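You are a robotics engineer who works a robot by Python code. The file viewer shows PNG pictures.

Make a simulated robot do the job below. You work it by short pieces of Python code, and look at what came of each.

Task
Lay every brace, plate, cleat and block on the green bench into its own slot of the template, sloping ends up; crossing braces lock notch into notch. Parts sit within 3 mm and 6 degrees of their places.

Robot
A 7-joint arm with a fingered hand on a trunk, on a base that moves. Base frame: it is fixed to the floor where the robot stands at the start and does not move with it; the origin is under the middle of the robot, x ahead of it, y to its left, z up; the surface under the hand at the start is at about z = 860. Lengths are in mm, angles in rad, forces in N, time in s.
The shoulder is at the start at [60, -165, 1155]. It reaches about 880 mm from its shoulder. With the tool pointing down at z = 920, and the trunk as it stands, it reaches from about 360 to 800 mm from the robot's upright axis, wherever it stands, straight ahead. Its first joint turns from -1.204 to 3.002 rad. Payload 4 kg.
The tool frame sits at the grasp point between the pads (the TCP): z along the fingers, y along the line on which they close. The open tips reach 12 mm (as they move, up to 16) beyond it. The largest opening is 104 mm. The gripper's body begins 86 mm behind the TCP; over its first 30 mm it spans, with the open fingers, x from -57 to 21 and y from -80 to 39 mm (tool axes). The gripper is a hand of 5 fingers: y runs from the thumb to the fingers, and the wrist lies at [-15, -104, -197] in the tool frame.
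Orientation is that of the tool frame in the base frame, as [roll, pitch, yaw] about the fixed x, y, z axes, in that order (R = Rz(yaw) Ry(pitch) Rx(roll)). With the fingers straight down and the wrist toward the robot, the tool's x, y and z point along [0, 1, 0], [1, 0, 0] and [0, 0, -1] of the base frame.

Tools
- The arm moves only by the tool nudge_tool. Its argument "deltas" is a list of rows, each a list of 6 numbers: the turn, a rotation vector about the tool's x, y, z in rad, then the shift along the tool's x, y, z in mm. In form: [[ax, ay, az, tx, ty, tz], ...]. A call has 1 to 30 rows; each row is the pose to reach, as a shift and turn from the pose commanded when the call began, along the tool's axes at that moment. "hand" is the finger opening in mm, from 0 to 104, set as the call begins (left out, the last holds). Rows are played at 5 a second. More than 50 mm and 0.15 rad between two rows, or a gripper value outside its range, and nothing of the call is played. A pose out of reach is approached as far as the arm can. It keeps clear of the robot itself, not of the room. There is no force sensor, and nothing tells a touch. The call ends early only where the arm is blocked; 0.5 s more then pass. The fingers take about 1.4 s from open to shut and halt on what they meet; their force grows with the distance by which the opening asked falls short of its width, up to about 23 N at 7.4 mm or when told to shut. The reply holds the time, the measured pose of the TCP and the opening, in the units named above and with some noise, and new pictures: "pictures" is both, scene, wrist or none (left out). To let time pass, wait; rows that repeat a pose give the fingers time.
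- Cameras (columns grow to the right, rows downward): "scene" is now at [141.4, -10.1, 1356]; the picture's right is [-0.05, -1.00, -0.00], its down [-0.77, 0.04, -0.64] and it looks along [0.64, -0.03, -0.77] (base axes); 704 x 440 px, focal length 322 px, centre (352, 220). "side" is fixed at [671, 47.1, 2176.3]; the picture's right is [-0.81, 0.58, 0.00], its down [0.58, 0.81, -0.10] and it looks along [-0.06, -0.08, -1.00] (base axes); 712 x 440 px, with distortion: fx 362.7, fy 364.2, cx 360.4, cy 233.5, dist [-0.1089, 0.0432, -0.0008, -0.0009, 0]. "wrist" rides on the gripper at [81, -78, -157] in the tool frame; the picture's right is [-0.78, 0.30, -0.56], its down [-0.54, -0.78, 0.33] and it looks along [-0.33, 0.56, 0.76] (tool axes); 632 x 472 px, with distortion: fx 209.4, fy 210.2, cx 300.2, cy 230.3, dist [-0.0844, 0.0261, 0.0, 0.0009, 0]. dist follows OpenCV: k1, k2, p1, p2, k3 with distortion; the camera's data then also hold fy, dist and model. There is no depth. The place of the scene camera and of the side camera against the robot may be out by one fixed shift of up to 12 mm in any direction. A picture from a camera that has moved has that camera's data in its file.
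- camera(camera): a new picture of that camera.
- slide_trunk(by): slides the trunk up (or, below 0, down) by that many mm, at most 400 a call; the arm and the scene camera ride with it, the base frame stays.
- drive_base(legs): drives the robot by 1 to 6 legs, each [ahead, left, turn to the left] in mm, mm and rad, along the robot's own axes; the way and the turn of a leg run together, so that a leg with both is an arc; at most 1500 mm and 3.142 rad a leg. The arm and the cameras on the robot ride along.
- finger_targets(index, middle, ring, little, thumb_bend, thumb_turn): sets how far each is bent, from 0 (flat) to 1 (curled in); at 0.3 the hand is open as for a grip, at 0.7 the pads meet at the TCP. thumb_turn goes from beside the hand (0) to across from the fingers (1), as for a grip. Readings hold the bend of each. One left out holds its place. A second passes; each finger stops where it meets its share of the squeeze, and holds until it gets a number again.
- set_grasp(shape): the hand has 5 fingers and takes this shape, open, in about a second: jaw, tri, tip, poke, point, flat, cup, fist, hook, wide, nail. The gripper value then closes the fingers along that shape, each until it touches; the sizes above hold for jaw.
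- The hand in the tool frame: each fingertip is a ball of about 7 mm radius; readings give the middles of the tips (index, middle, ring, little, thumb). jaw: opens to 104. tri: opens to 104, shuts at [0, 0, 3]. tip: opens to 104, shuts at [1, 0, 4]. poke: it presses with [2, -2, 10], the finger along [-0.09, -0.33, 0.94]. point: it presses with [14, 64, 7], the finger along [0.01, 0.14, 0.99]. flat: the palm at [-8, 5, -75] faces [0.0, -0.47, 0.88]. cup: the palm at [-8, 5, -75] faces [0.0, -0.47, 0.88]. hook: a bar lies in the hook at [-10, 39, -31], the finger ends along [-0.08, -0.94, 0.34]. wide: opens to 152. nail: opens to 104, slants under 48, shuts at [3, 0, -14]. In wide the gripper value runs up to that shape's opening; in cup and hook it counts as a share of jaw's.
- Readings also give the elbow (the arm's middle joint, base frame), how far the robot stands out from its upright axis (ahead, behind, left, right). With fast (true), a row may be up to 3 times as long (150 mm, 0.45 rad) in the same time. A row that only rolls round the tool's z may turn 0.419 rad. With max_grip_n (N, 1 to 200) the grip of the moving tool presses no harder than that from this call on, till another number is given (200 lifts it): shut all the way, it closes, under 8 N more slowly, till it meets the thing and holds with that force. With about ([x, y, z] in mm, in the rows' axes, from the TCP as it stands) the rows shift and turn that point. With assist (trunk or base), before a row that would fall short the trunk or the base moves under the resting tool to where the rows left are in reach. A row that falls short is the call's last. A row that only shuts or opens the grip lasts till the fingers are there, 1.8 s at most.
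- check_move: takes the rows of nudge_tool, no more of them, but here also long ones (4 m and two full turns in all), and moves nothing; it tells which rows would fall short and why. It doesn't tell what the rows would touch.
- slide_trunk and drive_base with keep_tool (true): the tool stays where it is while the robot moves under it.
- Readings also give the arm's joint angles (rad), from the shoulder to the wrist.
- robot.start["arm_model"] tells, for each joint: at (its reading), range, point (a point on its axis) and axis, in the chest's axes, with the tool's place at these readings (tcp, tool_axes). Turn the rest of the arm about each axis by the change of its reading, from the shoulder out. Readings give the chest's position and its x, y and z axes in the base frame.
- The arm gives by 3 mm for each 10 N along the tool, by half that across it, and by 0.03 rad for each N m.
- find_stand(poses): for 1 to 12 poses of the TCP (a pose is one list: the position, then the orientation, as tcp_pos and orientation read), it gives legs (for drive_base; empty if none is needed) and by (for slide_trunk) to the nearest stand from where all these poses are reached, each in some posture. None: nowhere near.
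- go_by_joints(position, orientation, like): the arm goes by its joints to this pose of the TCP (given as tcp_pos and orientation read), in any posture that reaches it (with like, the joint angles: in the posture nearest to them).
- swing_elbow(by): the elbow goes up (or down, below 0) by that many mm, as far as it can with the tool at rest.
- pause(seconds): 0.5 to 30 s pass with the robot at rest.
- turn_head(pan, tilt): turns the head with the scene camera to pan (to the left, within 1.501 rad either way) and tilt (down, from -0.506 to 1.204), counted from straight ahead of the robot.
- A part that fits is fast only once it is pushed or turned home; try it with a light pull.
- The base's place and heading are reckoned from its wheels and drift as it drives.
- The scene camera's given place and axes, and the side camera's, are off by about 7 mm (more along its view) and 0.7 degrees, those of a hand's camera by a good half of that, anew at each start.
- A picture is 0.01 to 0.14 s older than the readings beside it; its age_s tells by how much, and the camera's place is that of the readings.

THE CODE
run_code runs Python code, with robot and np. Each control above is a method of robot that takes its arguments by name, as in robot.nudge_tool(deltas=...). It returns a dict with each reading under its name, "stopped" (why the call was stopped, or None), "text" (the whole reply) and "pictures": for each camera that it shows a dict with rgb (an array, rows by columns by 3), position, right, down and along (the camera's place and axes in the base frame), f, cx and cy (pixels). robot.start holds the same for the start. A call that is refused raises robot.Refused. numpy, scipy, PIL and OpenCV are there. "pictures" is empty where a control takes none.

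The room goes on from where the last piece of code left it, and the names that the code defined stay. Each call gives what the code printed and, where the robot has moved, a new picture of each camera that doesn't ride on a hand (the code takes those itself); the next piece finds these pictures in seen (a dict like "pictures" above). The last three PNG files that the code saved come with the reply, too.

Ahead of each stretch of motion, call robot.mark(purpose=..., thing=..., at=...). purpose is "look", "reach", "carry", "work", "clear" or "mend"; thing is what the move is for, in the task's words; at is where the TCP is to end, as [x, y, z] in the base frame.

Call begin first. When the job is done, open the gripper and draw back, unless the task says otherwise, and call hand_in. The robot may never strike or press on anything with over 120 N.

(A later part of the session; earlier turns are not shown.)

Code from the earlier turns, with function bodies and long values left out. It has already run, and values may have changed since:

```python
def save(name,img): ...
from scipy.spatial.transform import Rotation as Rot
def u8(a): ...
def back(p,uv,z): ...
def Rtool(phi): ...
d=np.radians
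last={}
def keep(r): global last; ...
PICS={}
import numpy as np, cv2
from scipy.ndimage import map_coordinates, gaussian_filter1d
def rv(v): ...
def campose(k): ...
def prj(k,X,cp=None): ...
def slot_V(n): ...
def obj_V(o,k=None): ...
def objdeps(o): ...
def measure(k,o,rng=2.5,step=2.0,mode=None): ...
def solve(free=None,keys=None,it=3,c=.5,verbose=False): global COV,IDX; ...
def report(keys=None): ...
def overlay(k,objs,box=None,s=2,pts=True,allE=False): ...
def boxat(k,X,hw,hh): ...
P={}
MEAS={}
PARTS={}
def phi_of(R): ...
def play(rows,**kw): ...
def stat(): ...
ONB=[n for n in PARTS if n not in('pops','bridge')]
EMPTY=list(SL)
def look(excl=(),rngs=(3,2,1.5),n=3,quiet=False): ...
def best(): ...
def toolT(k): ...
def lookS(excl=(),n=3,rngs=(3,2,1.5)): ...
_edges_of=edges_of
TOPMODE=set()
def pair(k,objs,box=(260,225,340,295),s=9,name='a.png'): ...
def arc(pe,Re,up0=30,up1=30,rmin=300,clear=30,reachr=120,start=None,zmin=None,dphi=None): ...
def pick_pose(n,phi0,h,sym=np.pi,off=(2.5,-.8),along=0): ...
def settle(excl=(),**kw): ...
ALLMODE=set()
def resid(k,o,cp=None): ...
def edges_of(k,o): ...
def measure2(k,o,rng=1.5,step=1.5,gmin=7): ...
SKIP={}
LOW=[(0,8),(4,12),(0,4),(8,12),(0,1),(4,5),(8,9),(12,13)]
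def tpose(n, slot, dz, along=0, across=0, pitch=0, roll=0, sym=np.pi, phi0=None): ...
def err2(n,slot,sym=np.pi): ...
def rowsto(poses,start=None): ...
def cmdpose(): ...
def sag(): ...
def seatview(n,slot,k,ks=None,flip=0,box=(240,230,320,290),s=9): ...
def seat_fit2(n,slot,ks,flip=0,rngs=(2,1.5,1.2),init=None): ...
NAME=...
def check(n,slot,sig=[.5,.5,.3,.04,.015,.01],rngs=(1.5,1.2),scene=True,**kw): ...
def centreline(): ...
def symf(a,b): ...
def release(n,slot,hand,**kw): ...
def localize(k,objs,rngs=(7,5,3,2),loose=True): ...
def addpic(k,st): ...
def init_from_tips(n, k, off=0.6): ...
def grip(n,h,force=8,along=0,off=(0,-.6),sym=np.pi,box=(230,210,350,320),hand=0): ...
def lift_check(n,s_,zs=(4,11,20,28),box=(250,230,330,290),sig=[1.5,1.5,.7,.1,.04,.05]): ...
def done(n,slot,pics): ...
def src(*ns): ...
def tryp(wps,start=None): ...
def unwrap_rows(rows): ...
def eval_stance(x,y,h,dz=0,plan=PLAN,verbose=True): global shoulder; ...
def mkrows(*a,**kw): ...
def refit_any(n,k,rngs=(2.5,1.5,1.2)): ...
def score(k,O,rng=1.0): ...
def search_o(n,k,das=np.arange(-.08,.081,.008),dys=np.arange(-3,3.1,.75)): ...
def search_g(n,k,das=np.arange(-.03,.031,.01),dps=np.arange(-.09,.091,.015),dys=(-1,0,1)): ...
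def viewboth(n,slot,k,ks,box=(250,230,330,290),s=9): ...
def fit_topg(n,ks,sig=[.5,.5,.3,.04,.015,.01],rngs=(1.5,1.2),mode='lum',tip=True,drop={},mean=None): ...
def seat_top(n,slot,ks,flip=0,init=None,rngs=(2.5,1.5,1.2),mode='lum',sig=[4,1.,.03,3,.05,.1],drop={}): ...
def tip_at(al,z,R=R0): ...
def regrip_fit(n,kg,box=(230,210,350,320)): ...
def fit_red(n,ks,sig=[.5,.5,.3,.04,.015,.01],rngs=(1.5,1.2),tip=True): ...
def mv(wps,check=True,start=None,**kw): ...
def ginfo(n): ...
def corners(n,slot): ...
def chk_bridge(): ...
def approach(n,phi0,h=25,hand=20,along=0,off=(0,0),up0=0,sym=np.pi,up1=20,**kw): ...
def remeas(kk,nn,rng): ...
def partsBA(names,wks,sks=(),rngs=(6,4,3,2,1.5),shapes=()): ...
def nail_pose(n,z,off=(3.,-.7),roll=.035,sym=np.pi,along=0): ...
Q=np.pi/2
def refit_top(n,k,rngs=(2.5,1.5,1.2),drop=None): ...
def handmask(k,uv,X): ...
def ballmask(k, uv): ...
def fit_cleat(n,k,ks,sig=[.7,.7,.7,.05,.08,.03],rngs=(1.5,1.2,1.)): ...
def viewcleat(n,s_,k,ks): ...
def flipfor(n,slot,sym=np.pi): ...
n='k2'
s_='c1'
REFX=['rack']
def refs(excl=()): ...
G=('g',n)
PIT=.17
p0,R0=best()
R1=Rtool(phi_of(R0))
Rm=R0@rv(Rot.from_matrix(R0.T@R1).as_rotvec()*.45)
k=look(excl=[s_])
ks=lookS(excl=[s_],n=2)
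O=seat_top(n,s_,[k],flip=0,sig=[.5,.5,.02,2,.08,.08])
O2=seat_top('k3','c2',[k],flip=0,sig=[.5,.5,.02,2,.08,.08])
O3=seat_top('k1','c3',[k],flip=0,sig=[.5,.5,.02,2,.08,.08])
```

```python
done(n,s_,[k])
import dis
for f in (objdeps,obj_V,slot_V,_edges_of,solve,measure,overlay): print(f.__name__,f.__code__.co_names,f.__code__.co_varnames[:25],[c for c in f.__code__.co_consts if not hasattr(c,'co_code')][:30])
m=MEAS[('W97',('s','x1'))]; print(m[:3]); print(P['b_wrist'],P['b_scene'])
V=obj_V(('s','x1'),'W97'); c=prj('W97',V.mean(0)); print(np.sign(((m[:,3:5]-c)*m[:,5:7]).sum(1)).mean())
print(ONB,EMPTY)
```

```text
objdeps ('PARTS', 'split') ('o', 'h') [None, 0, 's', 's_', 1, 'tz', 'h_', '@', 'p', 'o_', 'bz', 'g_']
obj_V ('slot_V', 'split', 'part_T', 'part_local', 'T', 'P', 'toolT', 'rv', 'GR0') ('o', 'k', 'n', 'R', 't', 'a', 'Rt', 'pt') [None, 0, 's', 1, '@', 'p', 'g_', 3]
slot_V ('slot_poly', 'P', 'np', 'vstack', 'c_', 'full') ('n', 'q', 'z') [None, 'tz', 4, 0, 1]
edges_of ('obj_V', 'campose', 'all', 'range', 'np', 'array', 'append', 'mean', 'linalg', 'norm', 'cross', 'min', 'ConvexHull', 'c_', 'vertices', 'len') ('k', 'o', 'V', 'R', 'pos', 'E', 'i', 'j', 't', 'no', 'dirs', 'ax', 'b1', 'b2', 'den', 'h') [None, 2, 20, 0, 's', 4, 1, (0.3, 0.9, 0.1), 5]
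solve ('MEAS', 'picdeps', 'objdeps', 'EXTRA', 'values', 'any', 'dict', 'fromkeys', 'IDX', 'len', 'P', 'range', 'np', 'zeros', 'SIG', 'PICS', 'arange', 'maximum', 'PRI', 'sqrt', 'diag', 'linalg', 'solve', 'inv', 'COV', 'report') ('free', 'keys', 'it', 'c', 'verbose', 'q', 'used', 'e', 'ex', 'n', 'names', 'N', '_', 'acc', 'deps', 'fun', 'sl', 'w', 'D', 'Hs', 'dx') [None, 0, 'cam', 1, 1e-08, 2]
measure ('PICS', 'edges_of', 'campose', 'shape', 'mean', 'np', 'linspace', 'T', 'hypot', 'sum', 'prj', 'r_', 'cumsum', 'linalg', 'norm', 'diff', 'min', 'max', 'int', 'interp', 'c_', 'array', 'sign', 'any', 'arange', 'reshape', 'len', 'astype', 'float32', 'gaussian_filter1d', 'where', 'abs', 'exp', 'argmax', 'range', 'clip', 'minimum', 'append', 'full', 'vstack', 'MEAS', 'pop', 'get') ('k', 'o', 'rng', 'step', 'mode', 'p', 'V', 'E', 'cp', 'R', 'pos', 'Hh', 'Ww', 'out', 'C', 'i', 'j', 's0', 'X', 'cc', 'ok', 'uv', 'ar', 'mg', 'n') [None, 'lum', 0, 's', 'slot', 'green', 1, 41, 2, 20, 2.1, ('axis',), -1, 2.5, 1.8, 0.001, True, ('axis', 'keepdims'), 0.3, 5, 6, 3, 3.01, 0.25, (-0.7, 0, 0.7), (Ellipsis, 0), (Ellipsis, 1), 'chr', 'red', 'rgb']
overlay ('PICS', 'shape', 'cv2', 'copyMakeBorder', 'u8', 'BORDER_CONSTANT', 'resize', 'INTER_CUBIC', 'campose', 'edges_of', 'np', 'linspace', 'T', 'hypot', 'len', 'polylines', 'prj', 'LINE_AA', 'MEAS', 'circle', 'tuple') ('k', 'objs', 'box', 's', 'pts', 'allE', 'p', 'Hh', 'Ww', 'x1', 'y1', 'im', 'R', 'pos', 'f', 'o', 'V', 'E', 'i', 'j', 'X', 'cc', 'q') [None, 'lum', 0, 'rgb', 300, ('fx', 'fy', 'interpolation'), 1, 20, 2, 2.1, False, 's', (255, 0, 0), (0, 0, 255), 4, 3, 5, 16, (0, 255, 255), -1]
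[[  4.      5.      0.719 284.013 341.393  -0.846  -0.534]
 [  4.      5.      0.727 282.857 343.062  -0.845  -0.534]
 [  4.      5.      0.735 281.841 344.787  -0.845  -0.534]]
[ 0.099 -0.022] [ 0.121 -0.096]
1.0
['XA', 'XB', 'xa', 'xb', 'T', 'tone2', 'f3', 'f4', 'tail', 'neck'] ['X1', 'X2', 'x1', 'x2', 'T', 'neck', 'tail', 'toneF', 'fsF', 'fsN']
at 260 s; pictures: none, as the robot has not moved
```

```python
# ortho view of an unobstructed scene picture
kk='S64' if 'S64' in PICS else ks
cands=[a for a in PICS if a[0]=='S' and PICS[a]['read']['time']>140 and PICS[a]['read']['tcp_pos'][1]<-200]; kk=cands[-1]; print(kk)
xs=np.arange(380,880,.5); ys=np.arange(80,700,.5); X,Y=np.meshgrid(xs,ys); uv=prj(kk,np.stack([X,Y,np.full_like(X,881.6)],-1)).astype(np.float32)
im=cv2.remap(PICS[kk]['rgb'].astype(np.float32),uv[...,0],uv[...,1],cv2.INTER_CUBIC)
dark=((im[...,0]-im[...,2]<32)&(im[...,1]<im[...,0]+8)).astype(np.uint8); dark=cv2.morphologyEx(dark,cv2.MORPH_OPEN,np.ones((5,5)))
cs,hi=cv2.findContours(cv2.morphologyEx(dark,cv2.MORPH_CLOSE,np.ones((9,9))),cv2.RETR_EXTERNAL,cv2.CHAIN_APPROX_NONE); c_=max(cs,key=cv2.contourArea)[:,0]*.5+[380,80]
def resamp(c,step,sm):
    c=np.array([gaussian_filter1d(c[:,j].astype(float),sm,mode='wrap') for j in range(2)]).T if sm else c
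    c=np.vstack([c,c[:1]]); s=np.r_[0,np.cumsum(np.linalg.norm(np.diff(c,axis=0),axis=1))]; t=np.linspace(0,s[-1],int(s[-1]/step),endpoint=False)
    return np.c_[np.interp(t,s,c[:,0]),np.interp(t,s,c[:,1])]
out=resamp(c_,4,12)
hm=(1-dark).astype(np.uint8); hm=cv2.morphologyEx(hm,cv2.MORPH_OPEN,cv2.getStructuringElement(cv2.MORPH_ELLIPSE,(121,121))); nl,lab=cv2.connectedComponents(hm); m_=lab==lab[int((285-80)*2),int((620-380)*2)]
cc=np.array([X[m_].mean(),Y[m_].mean()]); rr=np.sqrt(m_.sum()*.25/np.pi); print(cc,rr,len(out))
a=np.linspace(0,2*np.pi,72,endpoint=False); hole=cc+rr*np.c_[np.cos(a),np.sin(a)]
def normals(c,sg):
    t=np.roll(c,-1,0)-np.roll(c,1,0); t/=np.linalg.norm(t,axis=1,keepdims=True); nv=np.c_[t[:,1],-t[:,0]]
    return nv*np.sign(((c-c.mean(0))*nv).sum())*sg,t
CURV={'outline':dict(p=out,sg=1),'hole':dict(p=hole,sg=-1)}   # normal points to the bright side
def curv_V(nm):
    c=CURV[nm]; p=c['p']; z=P['tz']; return np.vstack([np.c_[p,np.full(len(p),z[0])],np.c_[p,np.full(len(p),z[0]+z[1])]])
_oV,_od,_me,_eo=obj_V,objdeps,measure,edges_of
def obj_V(o,k=None): return curv_V(o[1]) if o[0]=='s' and o[1] in CURV else _oV(o,k)
def objdeps(o): return ['tz'] if o[0]=='s' and o[1] in CURV else _od(o)
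def edges_of(k,o):
    if o[0]=='s' and o[1] in CURV:
        N=len(CURV[o[1]]['p']); return curv_V(o[1]),[(N+i,N+(i+1)%N) for i in range(N)]
    return _eo(k,o)
def measure_curve(k,o,rng):
    c=CURV[o[1]]; p=PICS[k]; N=len(c['p']); V=curv_V(o[1]); nv,tg=normals(c['p'],c['sg']); R,pos=campose(k); Hh,Ww=p['lum'].shape
    facing=((pos[:2]-c['p'])*nv).sum(1)>0; idx=np.where(facing,np.arange(N),np.arange(N)+N); X=V[idx]; cc=(X-pos)@R.T
    ok=(cc[:,2]>20)&(np.hypot(cc[:,0],cc[:,1])<2.0*cc[:,2])&((pos[2]-X[:,2])>.25*np.linalg.norm(X-pos,axis=1))&c.get('ok',np.ones(N,bool))
    MEAS.pop((k,o),None)
    if ok.sum()==0: return None
    idx,X,nv,tg=idx[ok],X[ok],nv[ok],tg[ok]; uv=prj(k,X); t2=prj(k,X+np.c_[tg,0*tg[:,0]])-uv; t2/=np.linalg.norm(t2,axis=1,keepdims=True)
    n2=np.c_[t2[:,1],-t2[:,0]]; n2*=-np.sign((n2*(prj(k,X+np.c_[nv,0*nv[:,0]])-uv)).sum(1))[:,None]   # bright -> dark
    ok=(uv[:,0]>7)&(uv[:,0]<Ww-8)&(uv[:,1]>7)&(uv[:,1]<Hh-8)
    if p['cam']=='wrist' and ok.any(): ok&=~handmask(k,uv,X)
    if ok.sum()==0: return None
    idx,uv,t2,n2=idx[ok],uv[ok],t2[ok],n2[ok]; s=np.arange(-rng-3,rng+3.01,.25)
    Q=uv[:,None,None]+s[None,:,None,None]*n2[:,None,None]+np.array([-.7,0,.7])[None,None,:,None]*t2[:,None,None]
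    sm=lambda I:map_coordinates(I,[Q[...,1],Q[...,0]],order=1,mode='nearest').mean(2)
    L=sm(p['lum']); rb=sm((p['rgb'][...,0]-p['rgb'][...,2]).astype(np.float32)); gr=-gaussian_filter1d(L,2.,axis=1,order=1)*4
    gm=np.where(np.abs(s)<=rng,gr,-1); j=gm.argmax(1); rows=[]
    for i,jj in enumerate(j):
        if gm[i,jj]<12 or abs(s[jj])>rng-.2: continue
        a,b,c3=gr[i,jj-1:jj+2]; dlt=.5*(a-c3)/min(a-2*b+c3,-1e-6)*.25; lb,ld=L[i,max(jj-9,0)],L[i,min(jj+9,len(s)-1)]
        if rb[i,max(jj-10,0)]<.22*lb or ld>.85*lb or rb[i,min(jj+12,len(s)-1)]>.33*L[i,min(jj+12,len(s)-1)]+12: continue
        rows.append([idx[i],idx[i],0,*(uv[i]+(s[jj]+dlt)*n2[i]),*n2[i]])
    if rows: MEAS[(k,o)]=np.array(rows); return MEAS[(k,o)]
def measure(k,o,rng=2.5,step=2.,mode=None):
    return measure_curve(k,o,rng) if o[0]=='s' and o[1] in CURV else _me(k,o,rng,step,mode)
GW=[a for a in PICS if a[0]=='W' and 'p_'+a in P and a not in('W7','W20','W25') and sum(len(MEAS[q]) for q in MEAS if q[0]==a and q[1][0]=='s')>550]; print(len(GW))
for it,rng in enumerate((4,3,2,1.5,1.2)):
    for nm,c in CURV.items():
        N=len(c['p']); nv,tg=normals(c['p'],c['sg']); acc=[[] for _ in range(N)]; o=('s',nm)
        for a in GW:
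            m=measure(a,o,rng)
            if m is None: continue
            r=resid(a,o); ii=m[:,0].astype(int); V=curv_V(nm)[ii]; J=((prj(a,V+np.c_[nv[ii%N],0*r])-prj(a,V))*m[:,5:7]).sum(1)
            for i,r_,j_ in zip(ii%N,r,J): acc[i].append((-r_/j_,j_**2))
        num=np.zeros(N); den=np.zeros(N); cnt=np.array([len(q) for q in acc])
        for i,q in enumerate(acc):
            if q:
                q=np.array(q); md=np.median(q[:,0]); w=np.minimum(q[:,1],1.5)/(1+((q[:,0]-md)*np.sqrt(q[:,1])/.35)**2); num[i]=(w*q[:,0]).sum(); den[i]=w.sum()
        sg=2. if it<2 else .6; dd=gaussian_filter1d(num,sg,mode='wrap')/np.maximum(gaussian_filter1d(den,sg,mode='wrap'),.05); c['p']=c['p']+nv*dd[:,None]; c['den']=den
        print(nm,rng,'move rms %.2f'%dd.std(),'cnt min/med',cnt.min(),np.median(cnt),'weak',(den<1).sum())
for nm,c in CURV.items(): c['ok']=c['den']>1
for a in GW[-12:]+['S43']:
    rs=[resid(a,('s',nm)) for nm in CURV if measure(a,('s',nm),1.5) is not None]
    print(a,[(len(r),round(r.mean(),2),round(r.std(),2)) for r in rs])
save('a.png',overlay('W100',[('s','outline'),('s','hole')],None,2)); save('b.png',overlay('W68',[('s','outline'),('s','hole')],None,2))
```

```text
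S66
[620.577 282.659] 49.9355591827334 396
59
outline 4 move rms 0.44 cnt min/med 1 16.0 weak 16
hole 4 move rms 0.16 cnt min/med 15 27.5 weak 0
outline 3 move rms 0.03 cnt min/med 1 16.0 weak 15
hole 3 move rms 0.03 cnt min/med 14 27.5 weak 0
outline 2 move rms 0.05 cnt min/med 1 16.0 weak 15
hole 2 move rms 0.05 cnt min/med 13 27.0 weak 0
outline 1.5 move rms 0.02 cnt min/med 1 16.0 weak 17
hole 1.5 move rms 0.05 cnt min/med 12 26.5 weak 0
outline 1.2 move rms 0.02 cnt min/med 1 16.0 weak 16
hole 1.2 move rms 0.08 cnt min/med 12 27.5 weak 0
W77 [(80, np.float64(-0.29), np.float64(0.57)), (22, np.float64(-0.2), np.float64(0.38))]
W78 [(113, np.float64(-0.24), np.float64(0.5)), (20, np.float64(-0.23), np.float64(0.39))]
W82 [(100, np.float64(-0.05), np.float64(0.18)), (67, np.float64(-0.03), np.float64(0.41))]
W83 [(98, np.float64(-0.05), np.float64(0.17)), (64, np.float64(-0.04), np.float64(0.36))]
W84 [(101, np.float64(-0.03), np.float64(0.18)), (65, np.float64(-0.06), np.float64(0.38))]
W85 [(89, np.float64(-0.05), np.float64(0.17)), (58, np.float64(0.02), np.float64(0.39))]
W86 [(93, np.float64(-0.1), np.float64(0.15)), (62, np.float64(0.09), np.float64(0.37))]
W90 [(75, np.float64(-0.05), np.float64(0.17))]
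W91 [(76, np.float64(-0.07), np.float64(0.19))]
W92 [(59, np.float64(-0.09), np.float64(0.11))]
W93 [(65, np.float64(-0.12), np.float64(0.14)), (5, np.float64(-0.84), np.float64(0.16))]
W100 [(88, np.float64(-0.09), np.float64(0.16))]
S43 [(355, np.float64(-0.0), np.float64(0.21)), (72, np.float64(0.19), np.float64(0.17))]
at 260 s; pictures: a.png, b.png
```

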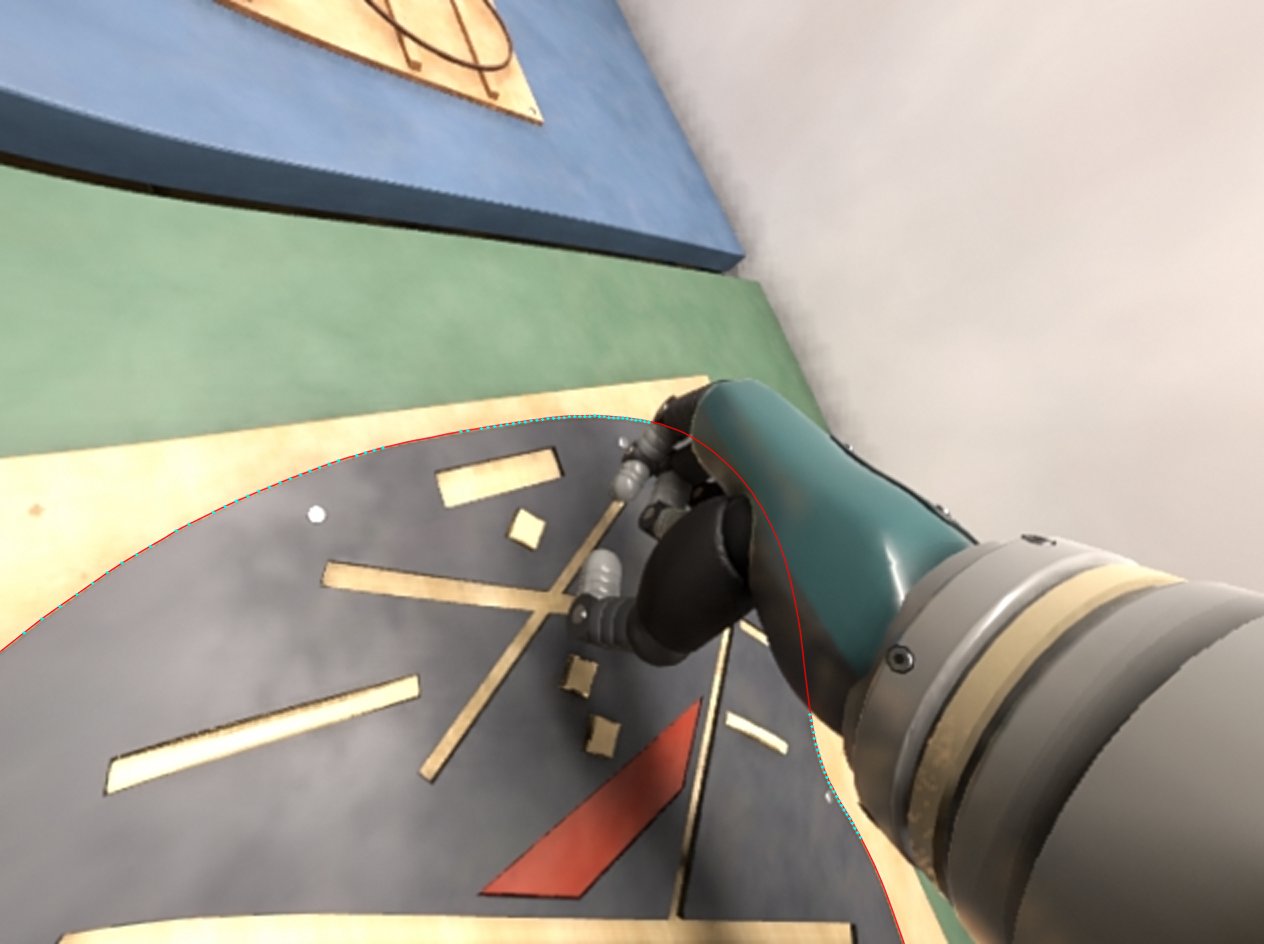

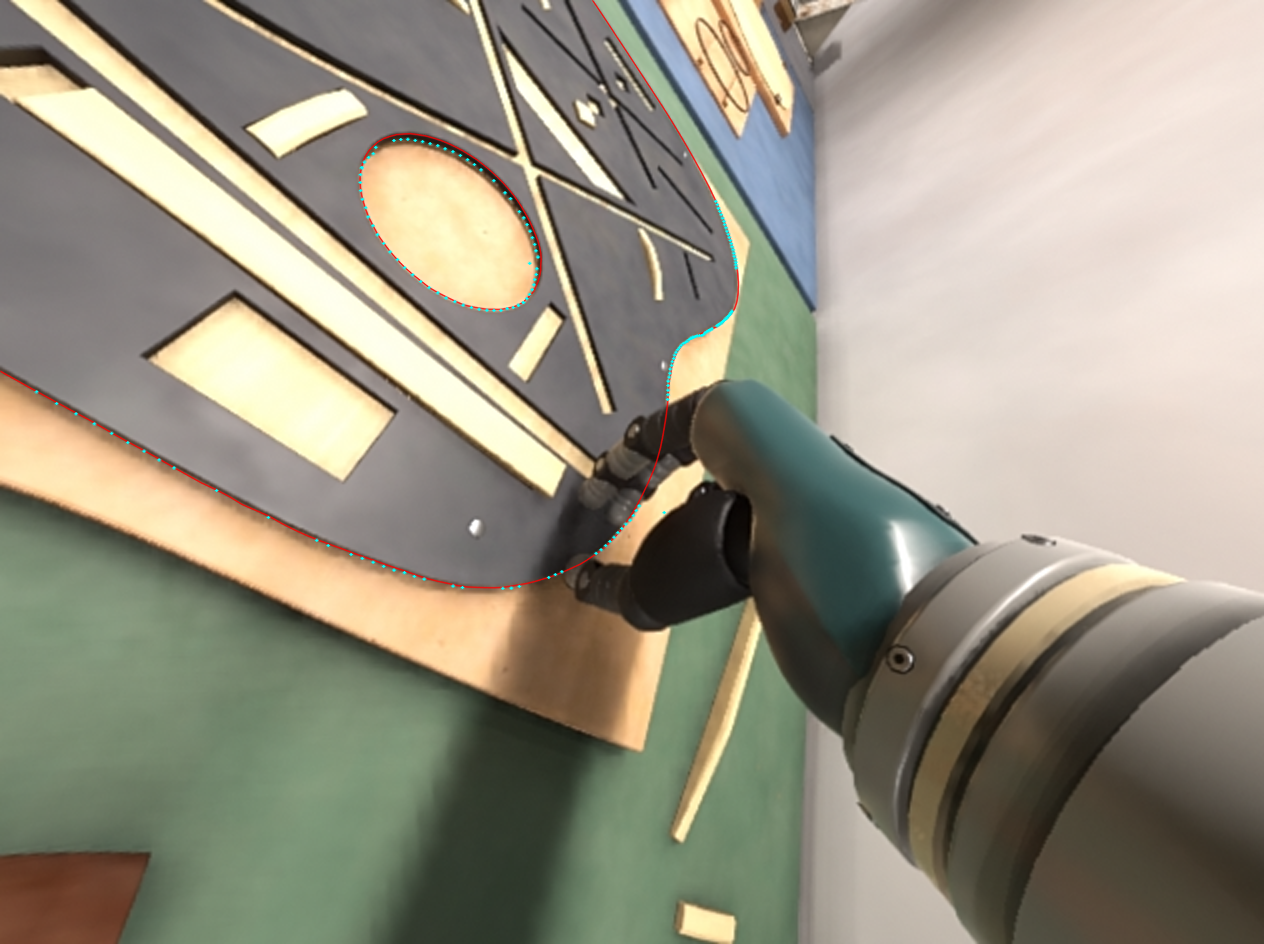

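```python
_mc=measure_curve
def measure_curve(k,o,rng):
    m=_mc(k,o,rng); c=CURV[o[1]]; N=len(c['p'])
    if m is None: return None
    nv,_=normals(c['p'],c['sg']); pos=campose(k)[1]; i=m[:,0].astype(int)
    away=((pos[:2]-c['p'][i%N])*nv[i%N]).sum(1)/(pos[2]-883.6)<-.03
    if away.sum()==0: MEAS.pop((k,o)); return None
    MEAS[(k,o)]=m[away]; return MEAS[(k,o)]
for nm,c in CURV.items(): c.pop('ok')
GW=[a for a in PICS if a[0]=='W' and 'p_'+a in P and a not in('W7','W20','W25') and sum(len(MEAS[q]) for q in MEAS if q[0]==a and q[1][0]=='s' and q[1][1] not in CURV)>340]; print(len(GW))
GS=['S43','S44','S52','S58','S66']
for it,rng in enumerate((2,1.5,1.2,1.2)):
    for nm,c in CURV.items():
        N=len(c['p']); nv,tg=normals(c['p'],c['sg']); acc=[[] for _ in range(N)]; o=('s',nm)
        for a in GW+GS:
            m=measure(a,o,rng)
            if m is None: continue
            r=resid(a,o); ii=m[:,0].astype(int); V=curv_V(nm)[ii]; J=((prj(a,V+np.c_[nv[ii%N],0*r])-prj(a,V))*m[:,5:7]).sum(1)
            for i,r_,j_ in zip(ii%N,r,J): acc[i].append((-r_/j_,j_**2))
        num=np.zeros(N); den=np.zeros(N); cnt=np.array([len(q) for q in acc])
        for i,q in enumerate(acc):
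            if q:
                q=np.array(q); md=np.median(q[:,0]); w=np.minimum(q[:,1],1.5)/(1+((q[:,0]-md)*np.sqrt(q[:,1])/.35)**2); num[i]=(w*q[:,0]).sum(); den[i]=w.sum()
        sg=2. if it<1 else .7; dd=gaussian_filter1d(num,sg,mode='wrap')/np.maximum(gaussian_filter1d(den,sg,mode='wrap'),.05); c['p']=c['p']+nv*dd[:,None]; c['den']=den
        print(nm,rng,'move rms %.2f'%dd.std(),'cnt min/med',cnt.min(),np.median(cnt),'weak',(den<.6).sum())
for nm,c in CURV.items(): c['ok']=c['den']>.6
for a in GW[-16::2]+['S43']:
    rs=[resid(a,('s',nm)) for nm in CURV if measure(a,('s',nm),1.5) is not None]
    print(a,[(len(r),float(round(r.mean(),2)),float(round(r.std(),2))) for r in rs])
q=CURV['hole']['p'][CURV['hole']['ok']]; A=np.c_[2*q,np.ones(len(q))]; s3=np.linalg.lstsq(A,(q**2).sum(1),rcond=None)[0]; print(s3[:2],np.sqrt(s3[2]+s3[:2]@s3[:2]),np.linalg.norm(q-s3[:2],axis=1).std())
for q in list(MEAS):
    if q[1][0]=='s' and q[1][1] in CURV: MEAS.pop(q)
def refs(excl=()): return [('p',a) for a in ONB+REFX if a not in excl]+[('s',a) for a in EMPTY+list(CURV) if a not in excl]
# how well do the outline and hole alone locate a picture?
for a in ('W86','W93','W78','W68','W100','W66'):
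    p0=P['p_'+a].copy(); t0=toolT(a)[1]; sv={q:MEAS[q] for q in MEAS if q[0]==a}
    P['p_'+a][:]=0; e,s3=localize(a,[('s',x) for x in CURV],(4,3,2,1.5),loose=False); print(a,(toolT(a)[1]-t0).round(2),s3[:3].round(2)); P['p_'+a][:]=p0; MEAS.update(sv)
```

```text
65
outline 2 move rms 0.09 cnt min/med 3 18.0 weak 0
hole 2 move rms 0.14 cnt min/med 0 14.5 weak 9
outline 1.5 move rms 0.03 cnt min/med 3 18.0 weak 0
hole 1.5 move rms 0.08 cnt min/med 0 15.0 weak 9
outline 1.2 move rms 0.01 cnt min/med 3 18.0 weak 0
hole 1.2 move rms 0.02 cnt min/med 0 15.0 weak 9
outline 1.2 move rms 0.01 cnt min/med 3 18.0 weak 0
hole 1.2 move rms 0.01 cnt min/med 0 15.0 weak 9
W76 [(109, -0.1, 0.36), (13, 0.03, 0.09)]
W78 [(117, -0.09, 0.34), (13, 0.06, 0.09)]
W83 [(98, -0.01, 0.18), (12, 0.18, 0.18)]
W85 [(89, -0.01, 0.17), (3, 0.18, 0.21)]
W90 [(78, 0.05, 0.15)]
W92 [(59, 0.01, 0.11)]
W97 [(51, -0.08, 0.13)]
W99 [(64, -0.13, 0.13)]
S43 [(248, -0.06, 0.15), (31, 0.07, 0.1)]
[620.714 282.967] 48.72722396490062 0.07535446313411497
W86 [-0.04  0.24  0.28] [0.32 0.12 0.19]
W93 [ 0.51 -0.03  0.15] [0.28 0.1  0.09]
W78 [-0.09  0.01 -0.06] [0.06 0.13 0.07]
W68 [ 0.04  0.18 -0.05] [0.19 0.21 0.23]
W100 [ 0.37 -0.05 -0.04] [0.37 0.23 0.37]
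W66 [-0.12  0.04  0.09] [0.14 0.11 0.1 ]
at 260 s; pictures: none, as the robot has not moved
```

```python
def bp(k,uv,z):
    X=np.array([900.,0,z]); R,pos=campose(k); p=PICS[k]
    from scipy.optimize import least_squares
    x0=back(p,np.array(uv,float),z); x0=np.ravel(x0)[:2]
    r=least_squares(lambda x:prj(k,np.r_[x,z])-uv,x0); return r.x
for kk,pts in (('W87',[(313,0),(333,90),(352,185),(379,315),(395,390),(409,470)]),('W79',[(390,70),(387,185),(376,315),(368,470)]),('W94',[(402,65),(409,200),(407,350),(407,470)])):
    G_=PICS[kk]['rgb'].astype(float); 
    for u,v in pts:
        row=G_[v,u-10:u+10]; gch=row[:,1]-row[:,0]; j=np.argmin(np.diff(gaussian_filter1d(gch,1)))+.5
        print(kk,(u-10+j,v),bp(kk,np.array([u-10+j,v]),860.).round(1))
save('a.png',cv2.resize(u8(PICS['W94']['rgb'][:,340:480]),None,fx=3,fy=3))
# extent of the fingers in the tool frame, from the scene picture of the last tri pinch
kk='S33'; Rt,pt=toolT(kk); im=overlay(kk,[],(590,220,704,330),7)
for y in (20,30,40,50,60):
    q=prj(kk,np.array([[5,y,z] for z in(10,-90)])@Rt.T+pt); q=((q-[590,220])+.5)*7; cv2.line(im,tuple(q[0].astype(int)),tuple(q[1].astype(int)),(255,0,0),1)
save('b.png',im); print(PICS[kk]['read']['opening'])
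```

```text
W87 (np.float64(311.5), 0) [1100.5  575.3]
W87 (np.float64(331.5), 90) [1085.7  226.7]
W87 (np.float64(353.5), 185) [1079.5   17.1]
W87 (np.float64(378.5), 315) [1070.4 -163.5]
W87 (np.float64(393.5), 390) [1069.6 -243.1]
W87 (np.float64(409.5), 470) [1067.  -310.9]
W79 (np.float64(388.5), 70) [1094.6  763.8]
W79 (np.float64(385.5), 185) [1082.7  228.4]
W79 (np.float64(377.5), 315) [1076.4    6.6]
W79 (np.float64(366.5), 470) [1074.3 -129.7]
W94 (np.float64(401.5), 65) [1086.   755.3]
W94 (np.float64(408.5), 200) [1075.2   -9.6]
W94 (np.float64(400.5), 350) [1050.8 -279.8]
W94 (np.float64(406.5), 470) [1062.9 -387. ]
27.2
at 260 s; pictures: a.png, b.png
```

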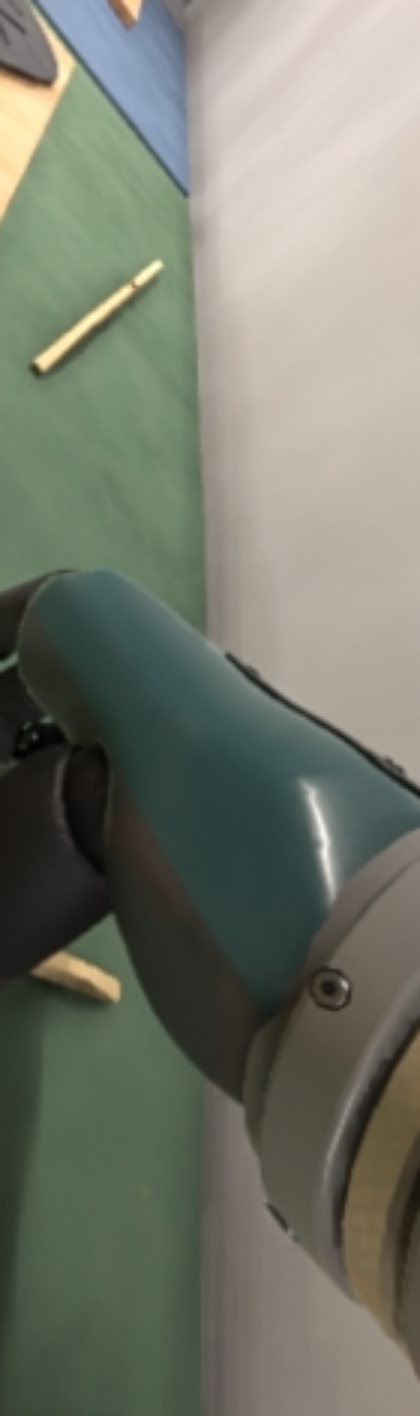

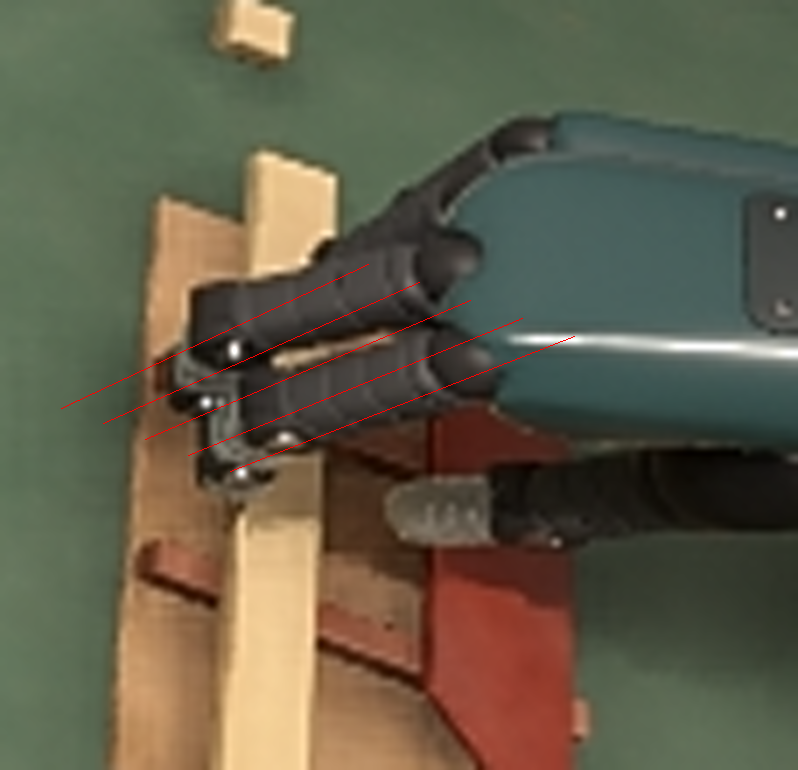

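```python
def wallgap(w):
    pts=np.array([[x,y,z] for x in(-58,24) for y,z in((56,-40),(25,10),(-80,-100))]+[[100,-78,-157],[-15,-104,-197]])
    g=[np.min(1076+.032*(p+pts@R.T)[:,1]-(p+pts@R.T)[:,0]) for p,R in w]; return np.round(g)
n='f3'; s_='fsF'
pe,Re=pick_pose(n,d(-3),25,off=(0,0)); print(wallgap(arc(pe,Re,up0=0,up1=20)))
keep(robot.set_grasp(shape='tri'))
k=approach(n,d(-3),h=26,hand=17,off=(0,0),up0=0)
ks=lookS()
save('a.png',overlay(k,refs(),None,2)); pair(k,[('p',n)],(240,220,330,300),8,'b.png'); print(best()[0])
```

```text
[323. 278. 235. 195. 159. 126.  97.  71.  50.  33.  20.   8.   8.]
27 rows
t 267.1 tcp [1006.3  -84.2  882.7] phi -3.63 zaxis [-0.     0.001] open 17.5 q [ 1.1   1.31 -1.5   1.4   0.91 -0.74  1.04] elbow [646.5, -246.1, 1210.0]
  tips [[9.4, 16.1, 3.5], [-9.4, 16.4, 4.1], [-24.5, -6.9, -55.1], [-36.5, -8.5, -61.1], [0.6, -16.0, 3.1]]
W101 corr [-0.94 -2.1   2.  ] [2.6 2.  0.1] sd [0.16 0.37 0.37] W101/p n190 0.29
refit f3 [-0.487 -0.018 -0.02 ] W101/p n60 0.26
off [-3.55 -2.98  0.95]
[1004.699  -86.032  887.042]
at 268 s; pictures: scene, side, a.png, b.png
```

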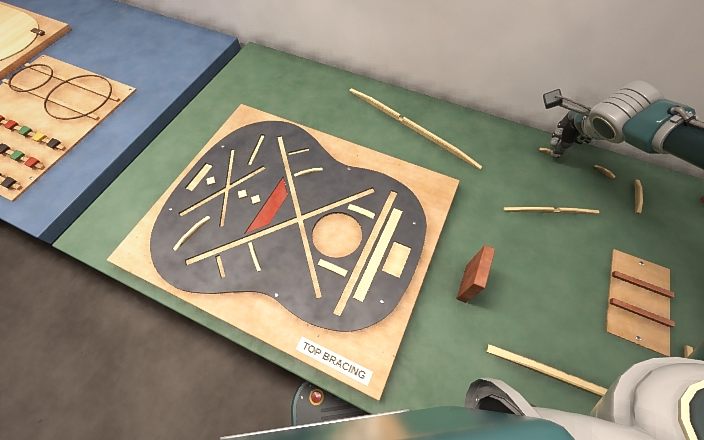

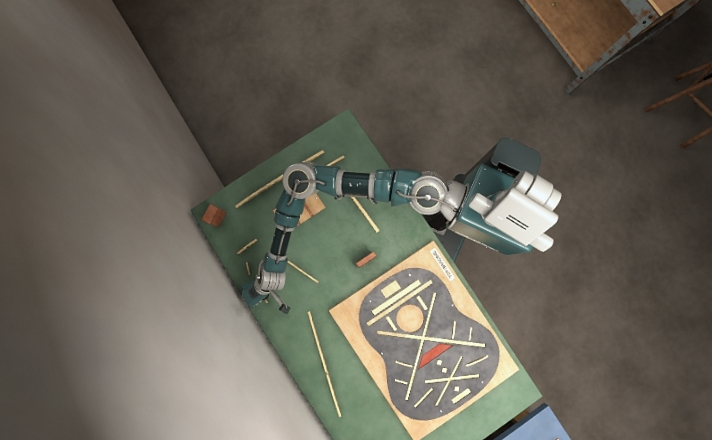

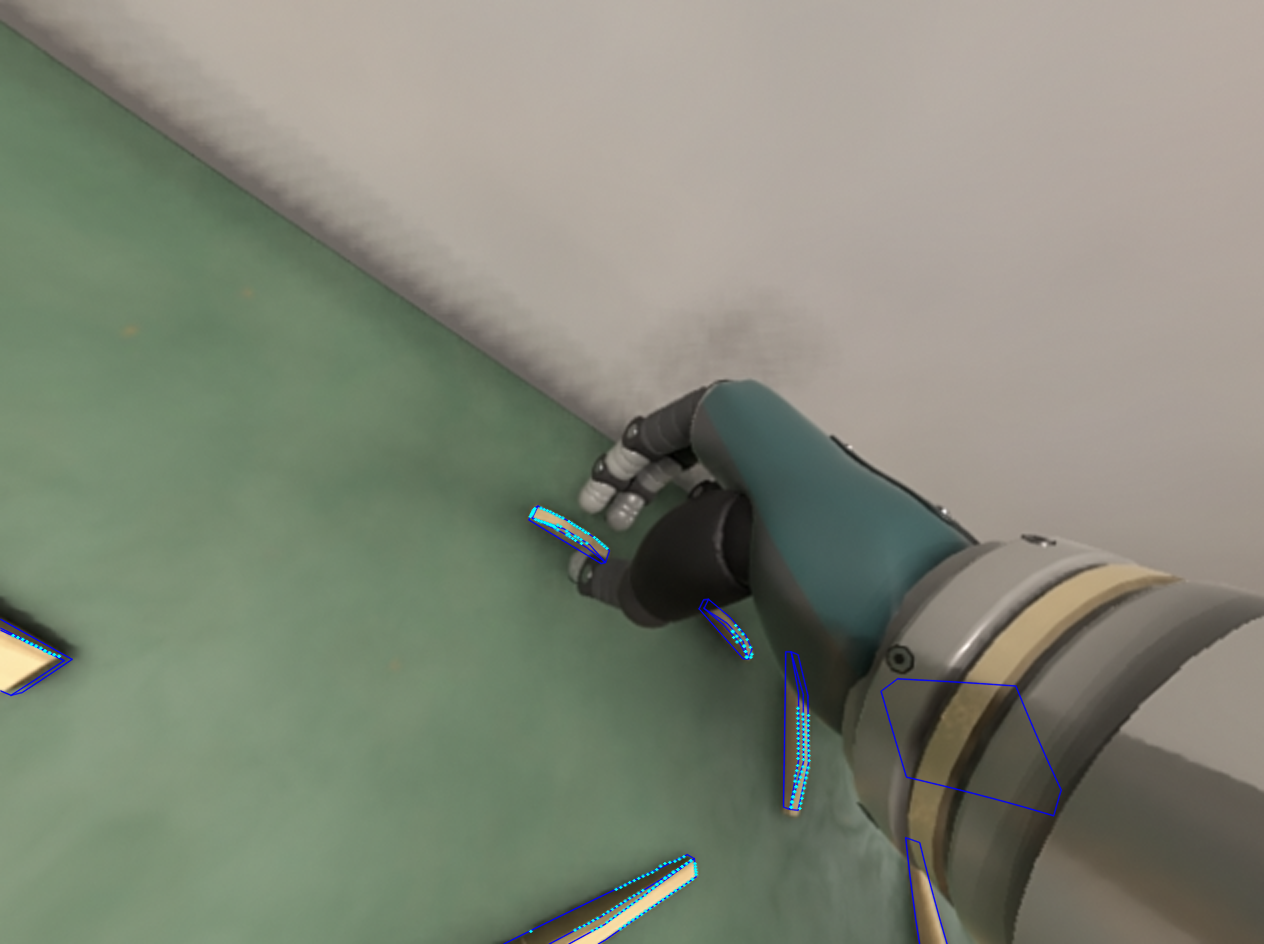

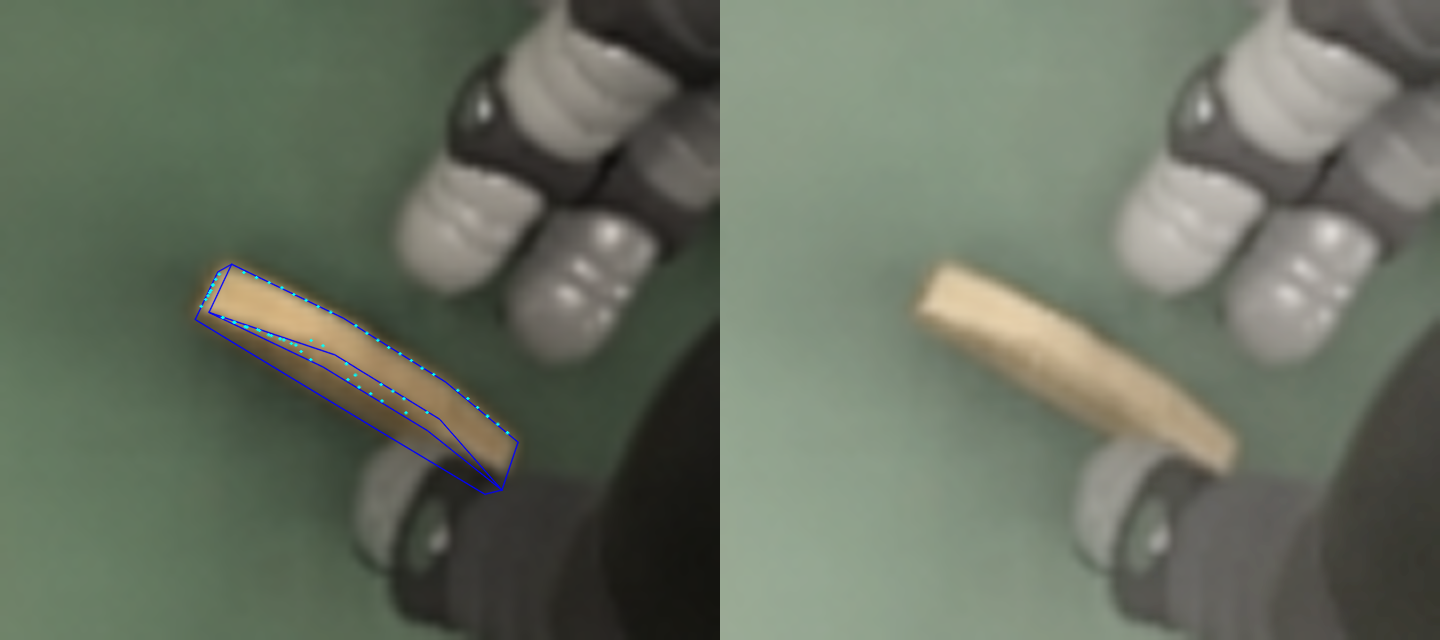

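```python
def refit2(n,k,rngs=(2.5,1.5,1.2)):
    O=('p',n); old=P['o_'+n].copy(); TOPMODE.discard((k,O))
    for i,rng in enumerate(rngs):
        if PARTS[n][0]=='brace' and i<len(rngs)-1: SKIP['p']=LOW
        try: measure2(k,O,rng)
        finally: SKIP.pop('p',None)
        solve(free=['o_'+n],keys=[(k,O)],c=max(.35,rng/4))
    print('refit',n,(P['o_'+n]-old)[:3].round(3),end=' '); report([(k,O)])
refit2(n,k); pair(k,[('p',n)],(240,220,330,300),8,'a.png')
pe,Re=pick_pose(n,phi_of(best()[1]),13.2,off=(0.3,-.3))
mv([(pe+[0,0,6],Re),(pe,Re)],vmax=7,rad=0); print(sag().round(1)); stat()
```

```text
refit f3 [0.043 0.731 0.006] W101/p n63 0.26
3 rows
[ 0.9 -0.6 -0.5]
t 268.6 tcp [1009.6  -81.8  871.9] phi -4.55 zaxis [ 0.008 -0.005] open 17.5 q [ 1.08  1.27 -1.5   1.36  0.88 -0.73  1.09] elbow [651.0, -238.9, 1202.6]
  tips [[9.4, 16.1, 3.5], [-9.4, 16.4, 4.1], [-24.5, -6.9, -55.1], [-36.5, -8.5, -61.1], [0.6, -16.0, 3.1]]
at 269 s; pictures: scene, side, a.png
```

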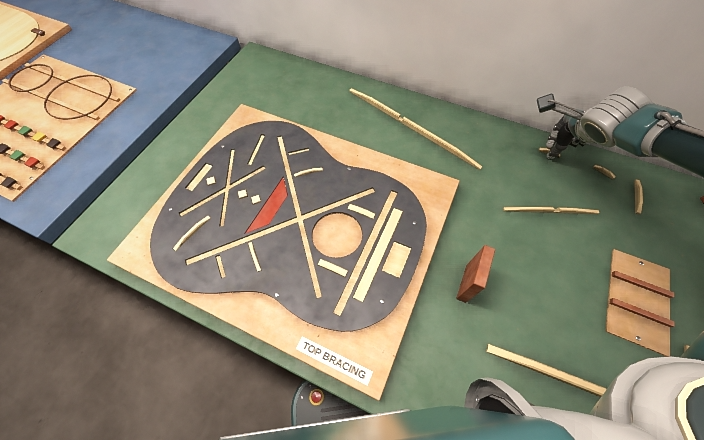

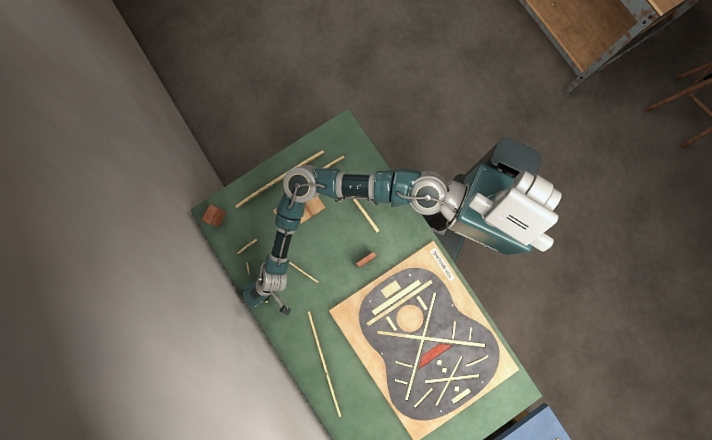

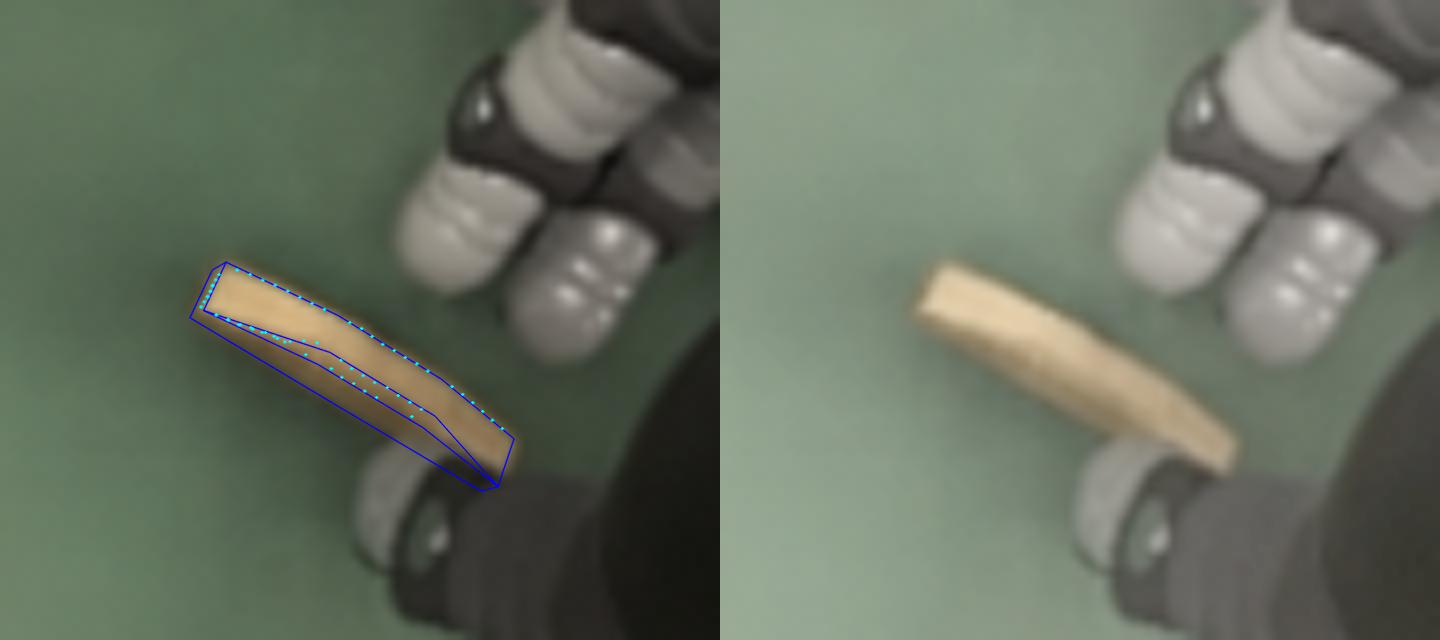

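```python
play([[0,0,0,0,0,1.1]]); s0=sag()
play([[0,0,0,0,0,0]],hand=0,max_grip_n=8); stat(); print('sag',s0.round(1),sag().round(1))
kg=look(excl=[n]); print(best()[0][2]-P['bz'][0]); regrip_fit(n,kg,(250,225,340,300))
if 1<last['opening']<7:
    k=lift_check(n,s_,box=(250,225,340,300))
```

```text
t 270.4 tcp [1009.8  -81.4  872.3] phi -4.55 zaxis [ 0.004 -0.003] open 0.1 q [ 1.08  1.27 -1.5   1.36  0.88 -0.73  1.08] elbow [652.8, -239.6, 1203.9]
  tips [[8.9, 7.5, 4.1], [-7.2, 7.1, 4.0], [-25.3, -7.0, -60.4], [-35.0, -7.6, -66.0], [0.4, -9.4, 4.2]]
sag [ 1.  -0.5  0.6] [ 1.3 -0.   1.4]
W102 corr [-0.78 -1.33  0.73] [1.9 0.4 1.9] sd [0.09 0.13 0.21] W102/p n158 0.41
13.699351752048756
refit f3 [ 0.155 -0.766 -0.007] W102/p n39 0.35
in hand [ 0.521 -0.249 13.699] [-3.139 -0.001  0.032]
at 270 s; pictures: scene, side, b.png
```

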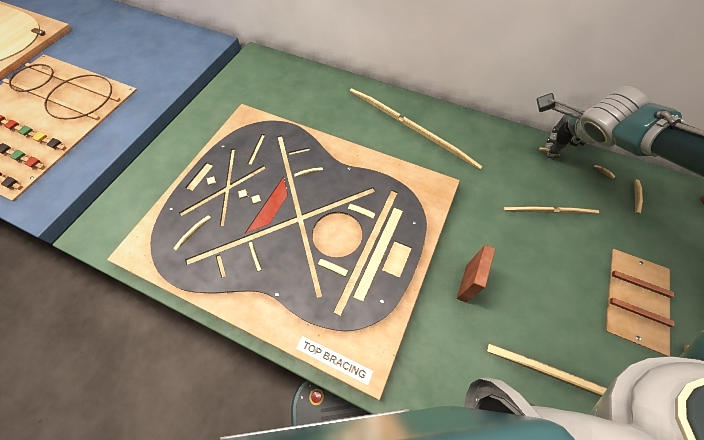

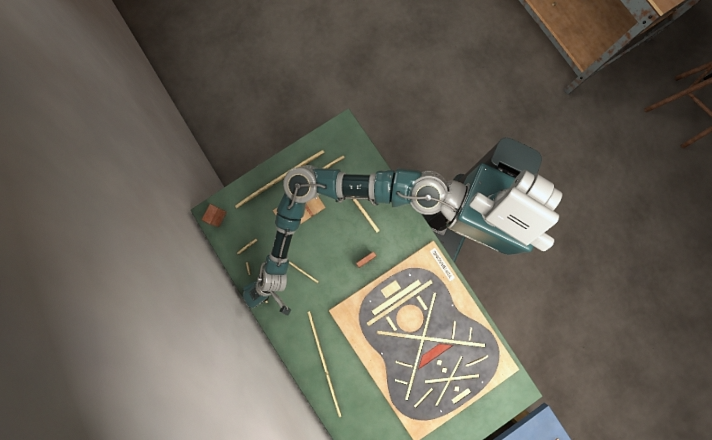

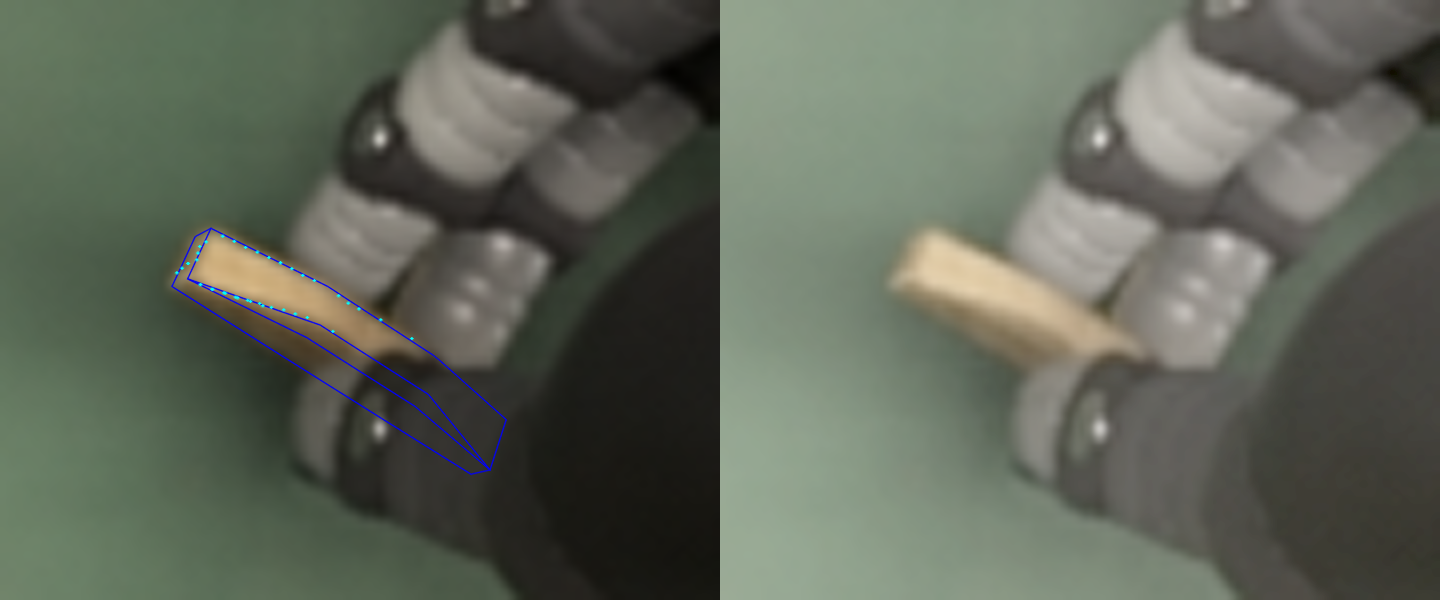

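```python
for kk in PICS:
    r=PICS[kk]['read']
    if kk[0]=='W' and r.get('shape')=='tri' and r['opening']<6: t=np.array(r['fingertips']); print(kk,r['time'],r['opening'],t[:2,1].mean().round(1),t[4,1],t[[0,1,4],2])
print([(a,P['g_'+a].round(2)) for a in('f1','f2','tone1')])
k=lift_check(n,s_,zs=(4,11,20,31),box=(250,225,340,300))
```

```text
W30 63.6 0.6 7.6 -11.3 [4. 4. 3.]
W31 65.6 0.0 7.8 -11.3 [4.8 3.4 3. ]
W32 72.8 0.0 7.6 -11.3 [3.8 3.4 3. ]
W33 74.4 0.0 6.9 -11.4 [3.8 4.9 3.2]
W34 76.1 0.0 6.9 -11.4 [3.8 4.9 3.2]
W35 77.5 0.0 6.9 -10.9 [3.8 4.9 2.8]
W36 78.8 0.0 6.6 -11.9 [3.8 4.2 3.2]
W40 92.4 0.6 8.8 -9.1 [3.5 3.9 3.2]
W41 93.7 0.4 8.6 -9.1 [3.5 3.9 3.2]
W42 99.2 0.4 8.6 -9.1 [3.5 3.9 3.2]
W43 101.2 0.4 8.6 -9.1 [3.5 3.9 3.2]
W44 102.5 0.1 8.6 -8.8 [3.5 5.5 3. ]
W45 103.5 0.1 7.6 -8.8 [4.  5.5 3. ]
W48 115.4 0.0 6.2 -11.0 [4.9 3.6 3. ]
W49 116.6 0.0 6.2 -11.4 [4.9 3.6 3.5]
W50 124.2 0.0 6.5 -11.2 [5.  4.2 1.6]
W51 126.0 0.0 6.4 -11.5 [4.7 3.6 3.9]
W52 127.4 0.0 6.1 -11.5 [4.9 3.6 3.9]
W53 129.0 0.0 6.0 -11.5 [4.9 4.4 3.9]
W102 270.4 0.1 7.3 -9.4 [4.1 4.  4.2]
[('f1', array([ 0.28, -0.72, 12.94,  0.09, -0.03, -0.01])), ('f2', array([-1.46, -2.08, 12.8 ,  0.1 , -0.01,  0.06])), ('tone1', array([-0.52, -2.3 , 12.52,  0.07, -0.  , -0.01]))]
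t 272.2 tcp [1008.9  -80.7  901.3] phi -4.55 zaxis [ 0.006 -0.004] open 0.1 q [ 1.12  1.31 -1.47  1.42  0.91 -0.79  1.05] elbow [645.4, -244.9, 1212.4]
  tips [[8.9, 7.5, 4.1], [-7.2, 7.1, 4.0], [-24.8, -5.6, -64.9], [-37.2, -5.8, -69.8], [0.4, -9.4, 4.2]]
W103 corr [-1.36 -1.47  1.23] [ 2.8  2.1 -0.4] sd [0.17 0.32 0.35] W103/p n236 0.27
in hand [ 0.69 -0.81 13.31] rot [73. -6. 40.] sd [0.36 0.44 0.5 ] [39. 36. 19.] W103/g n49 0.27
at 272 s; pictures: scene, side, a.png
```

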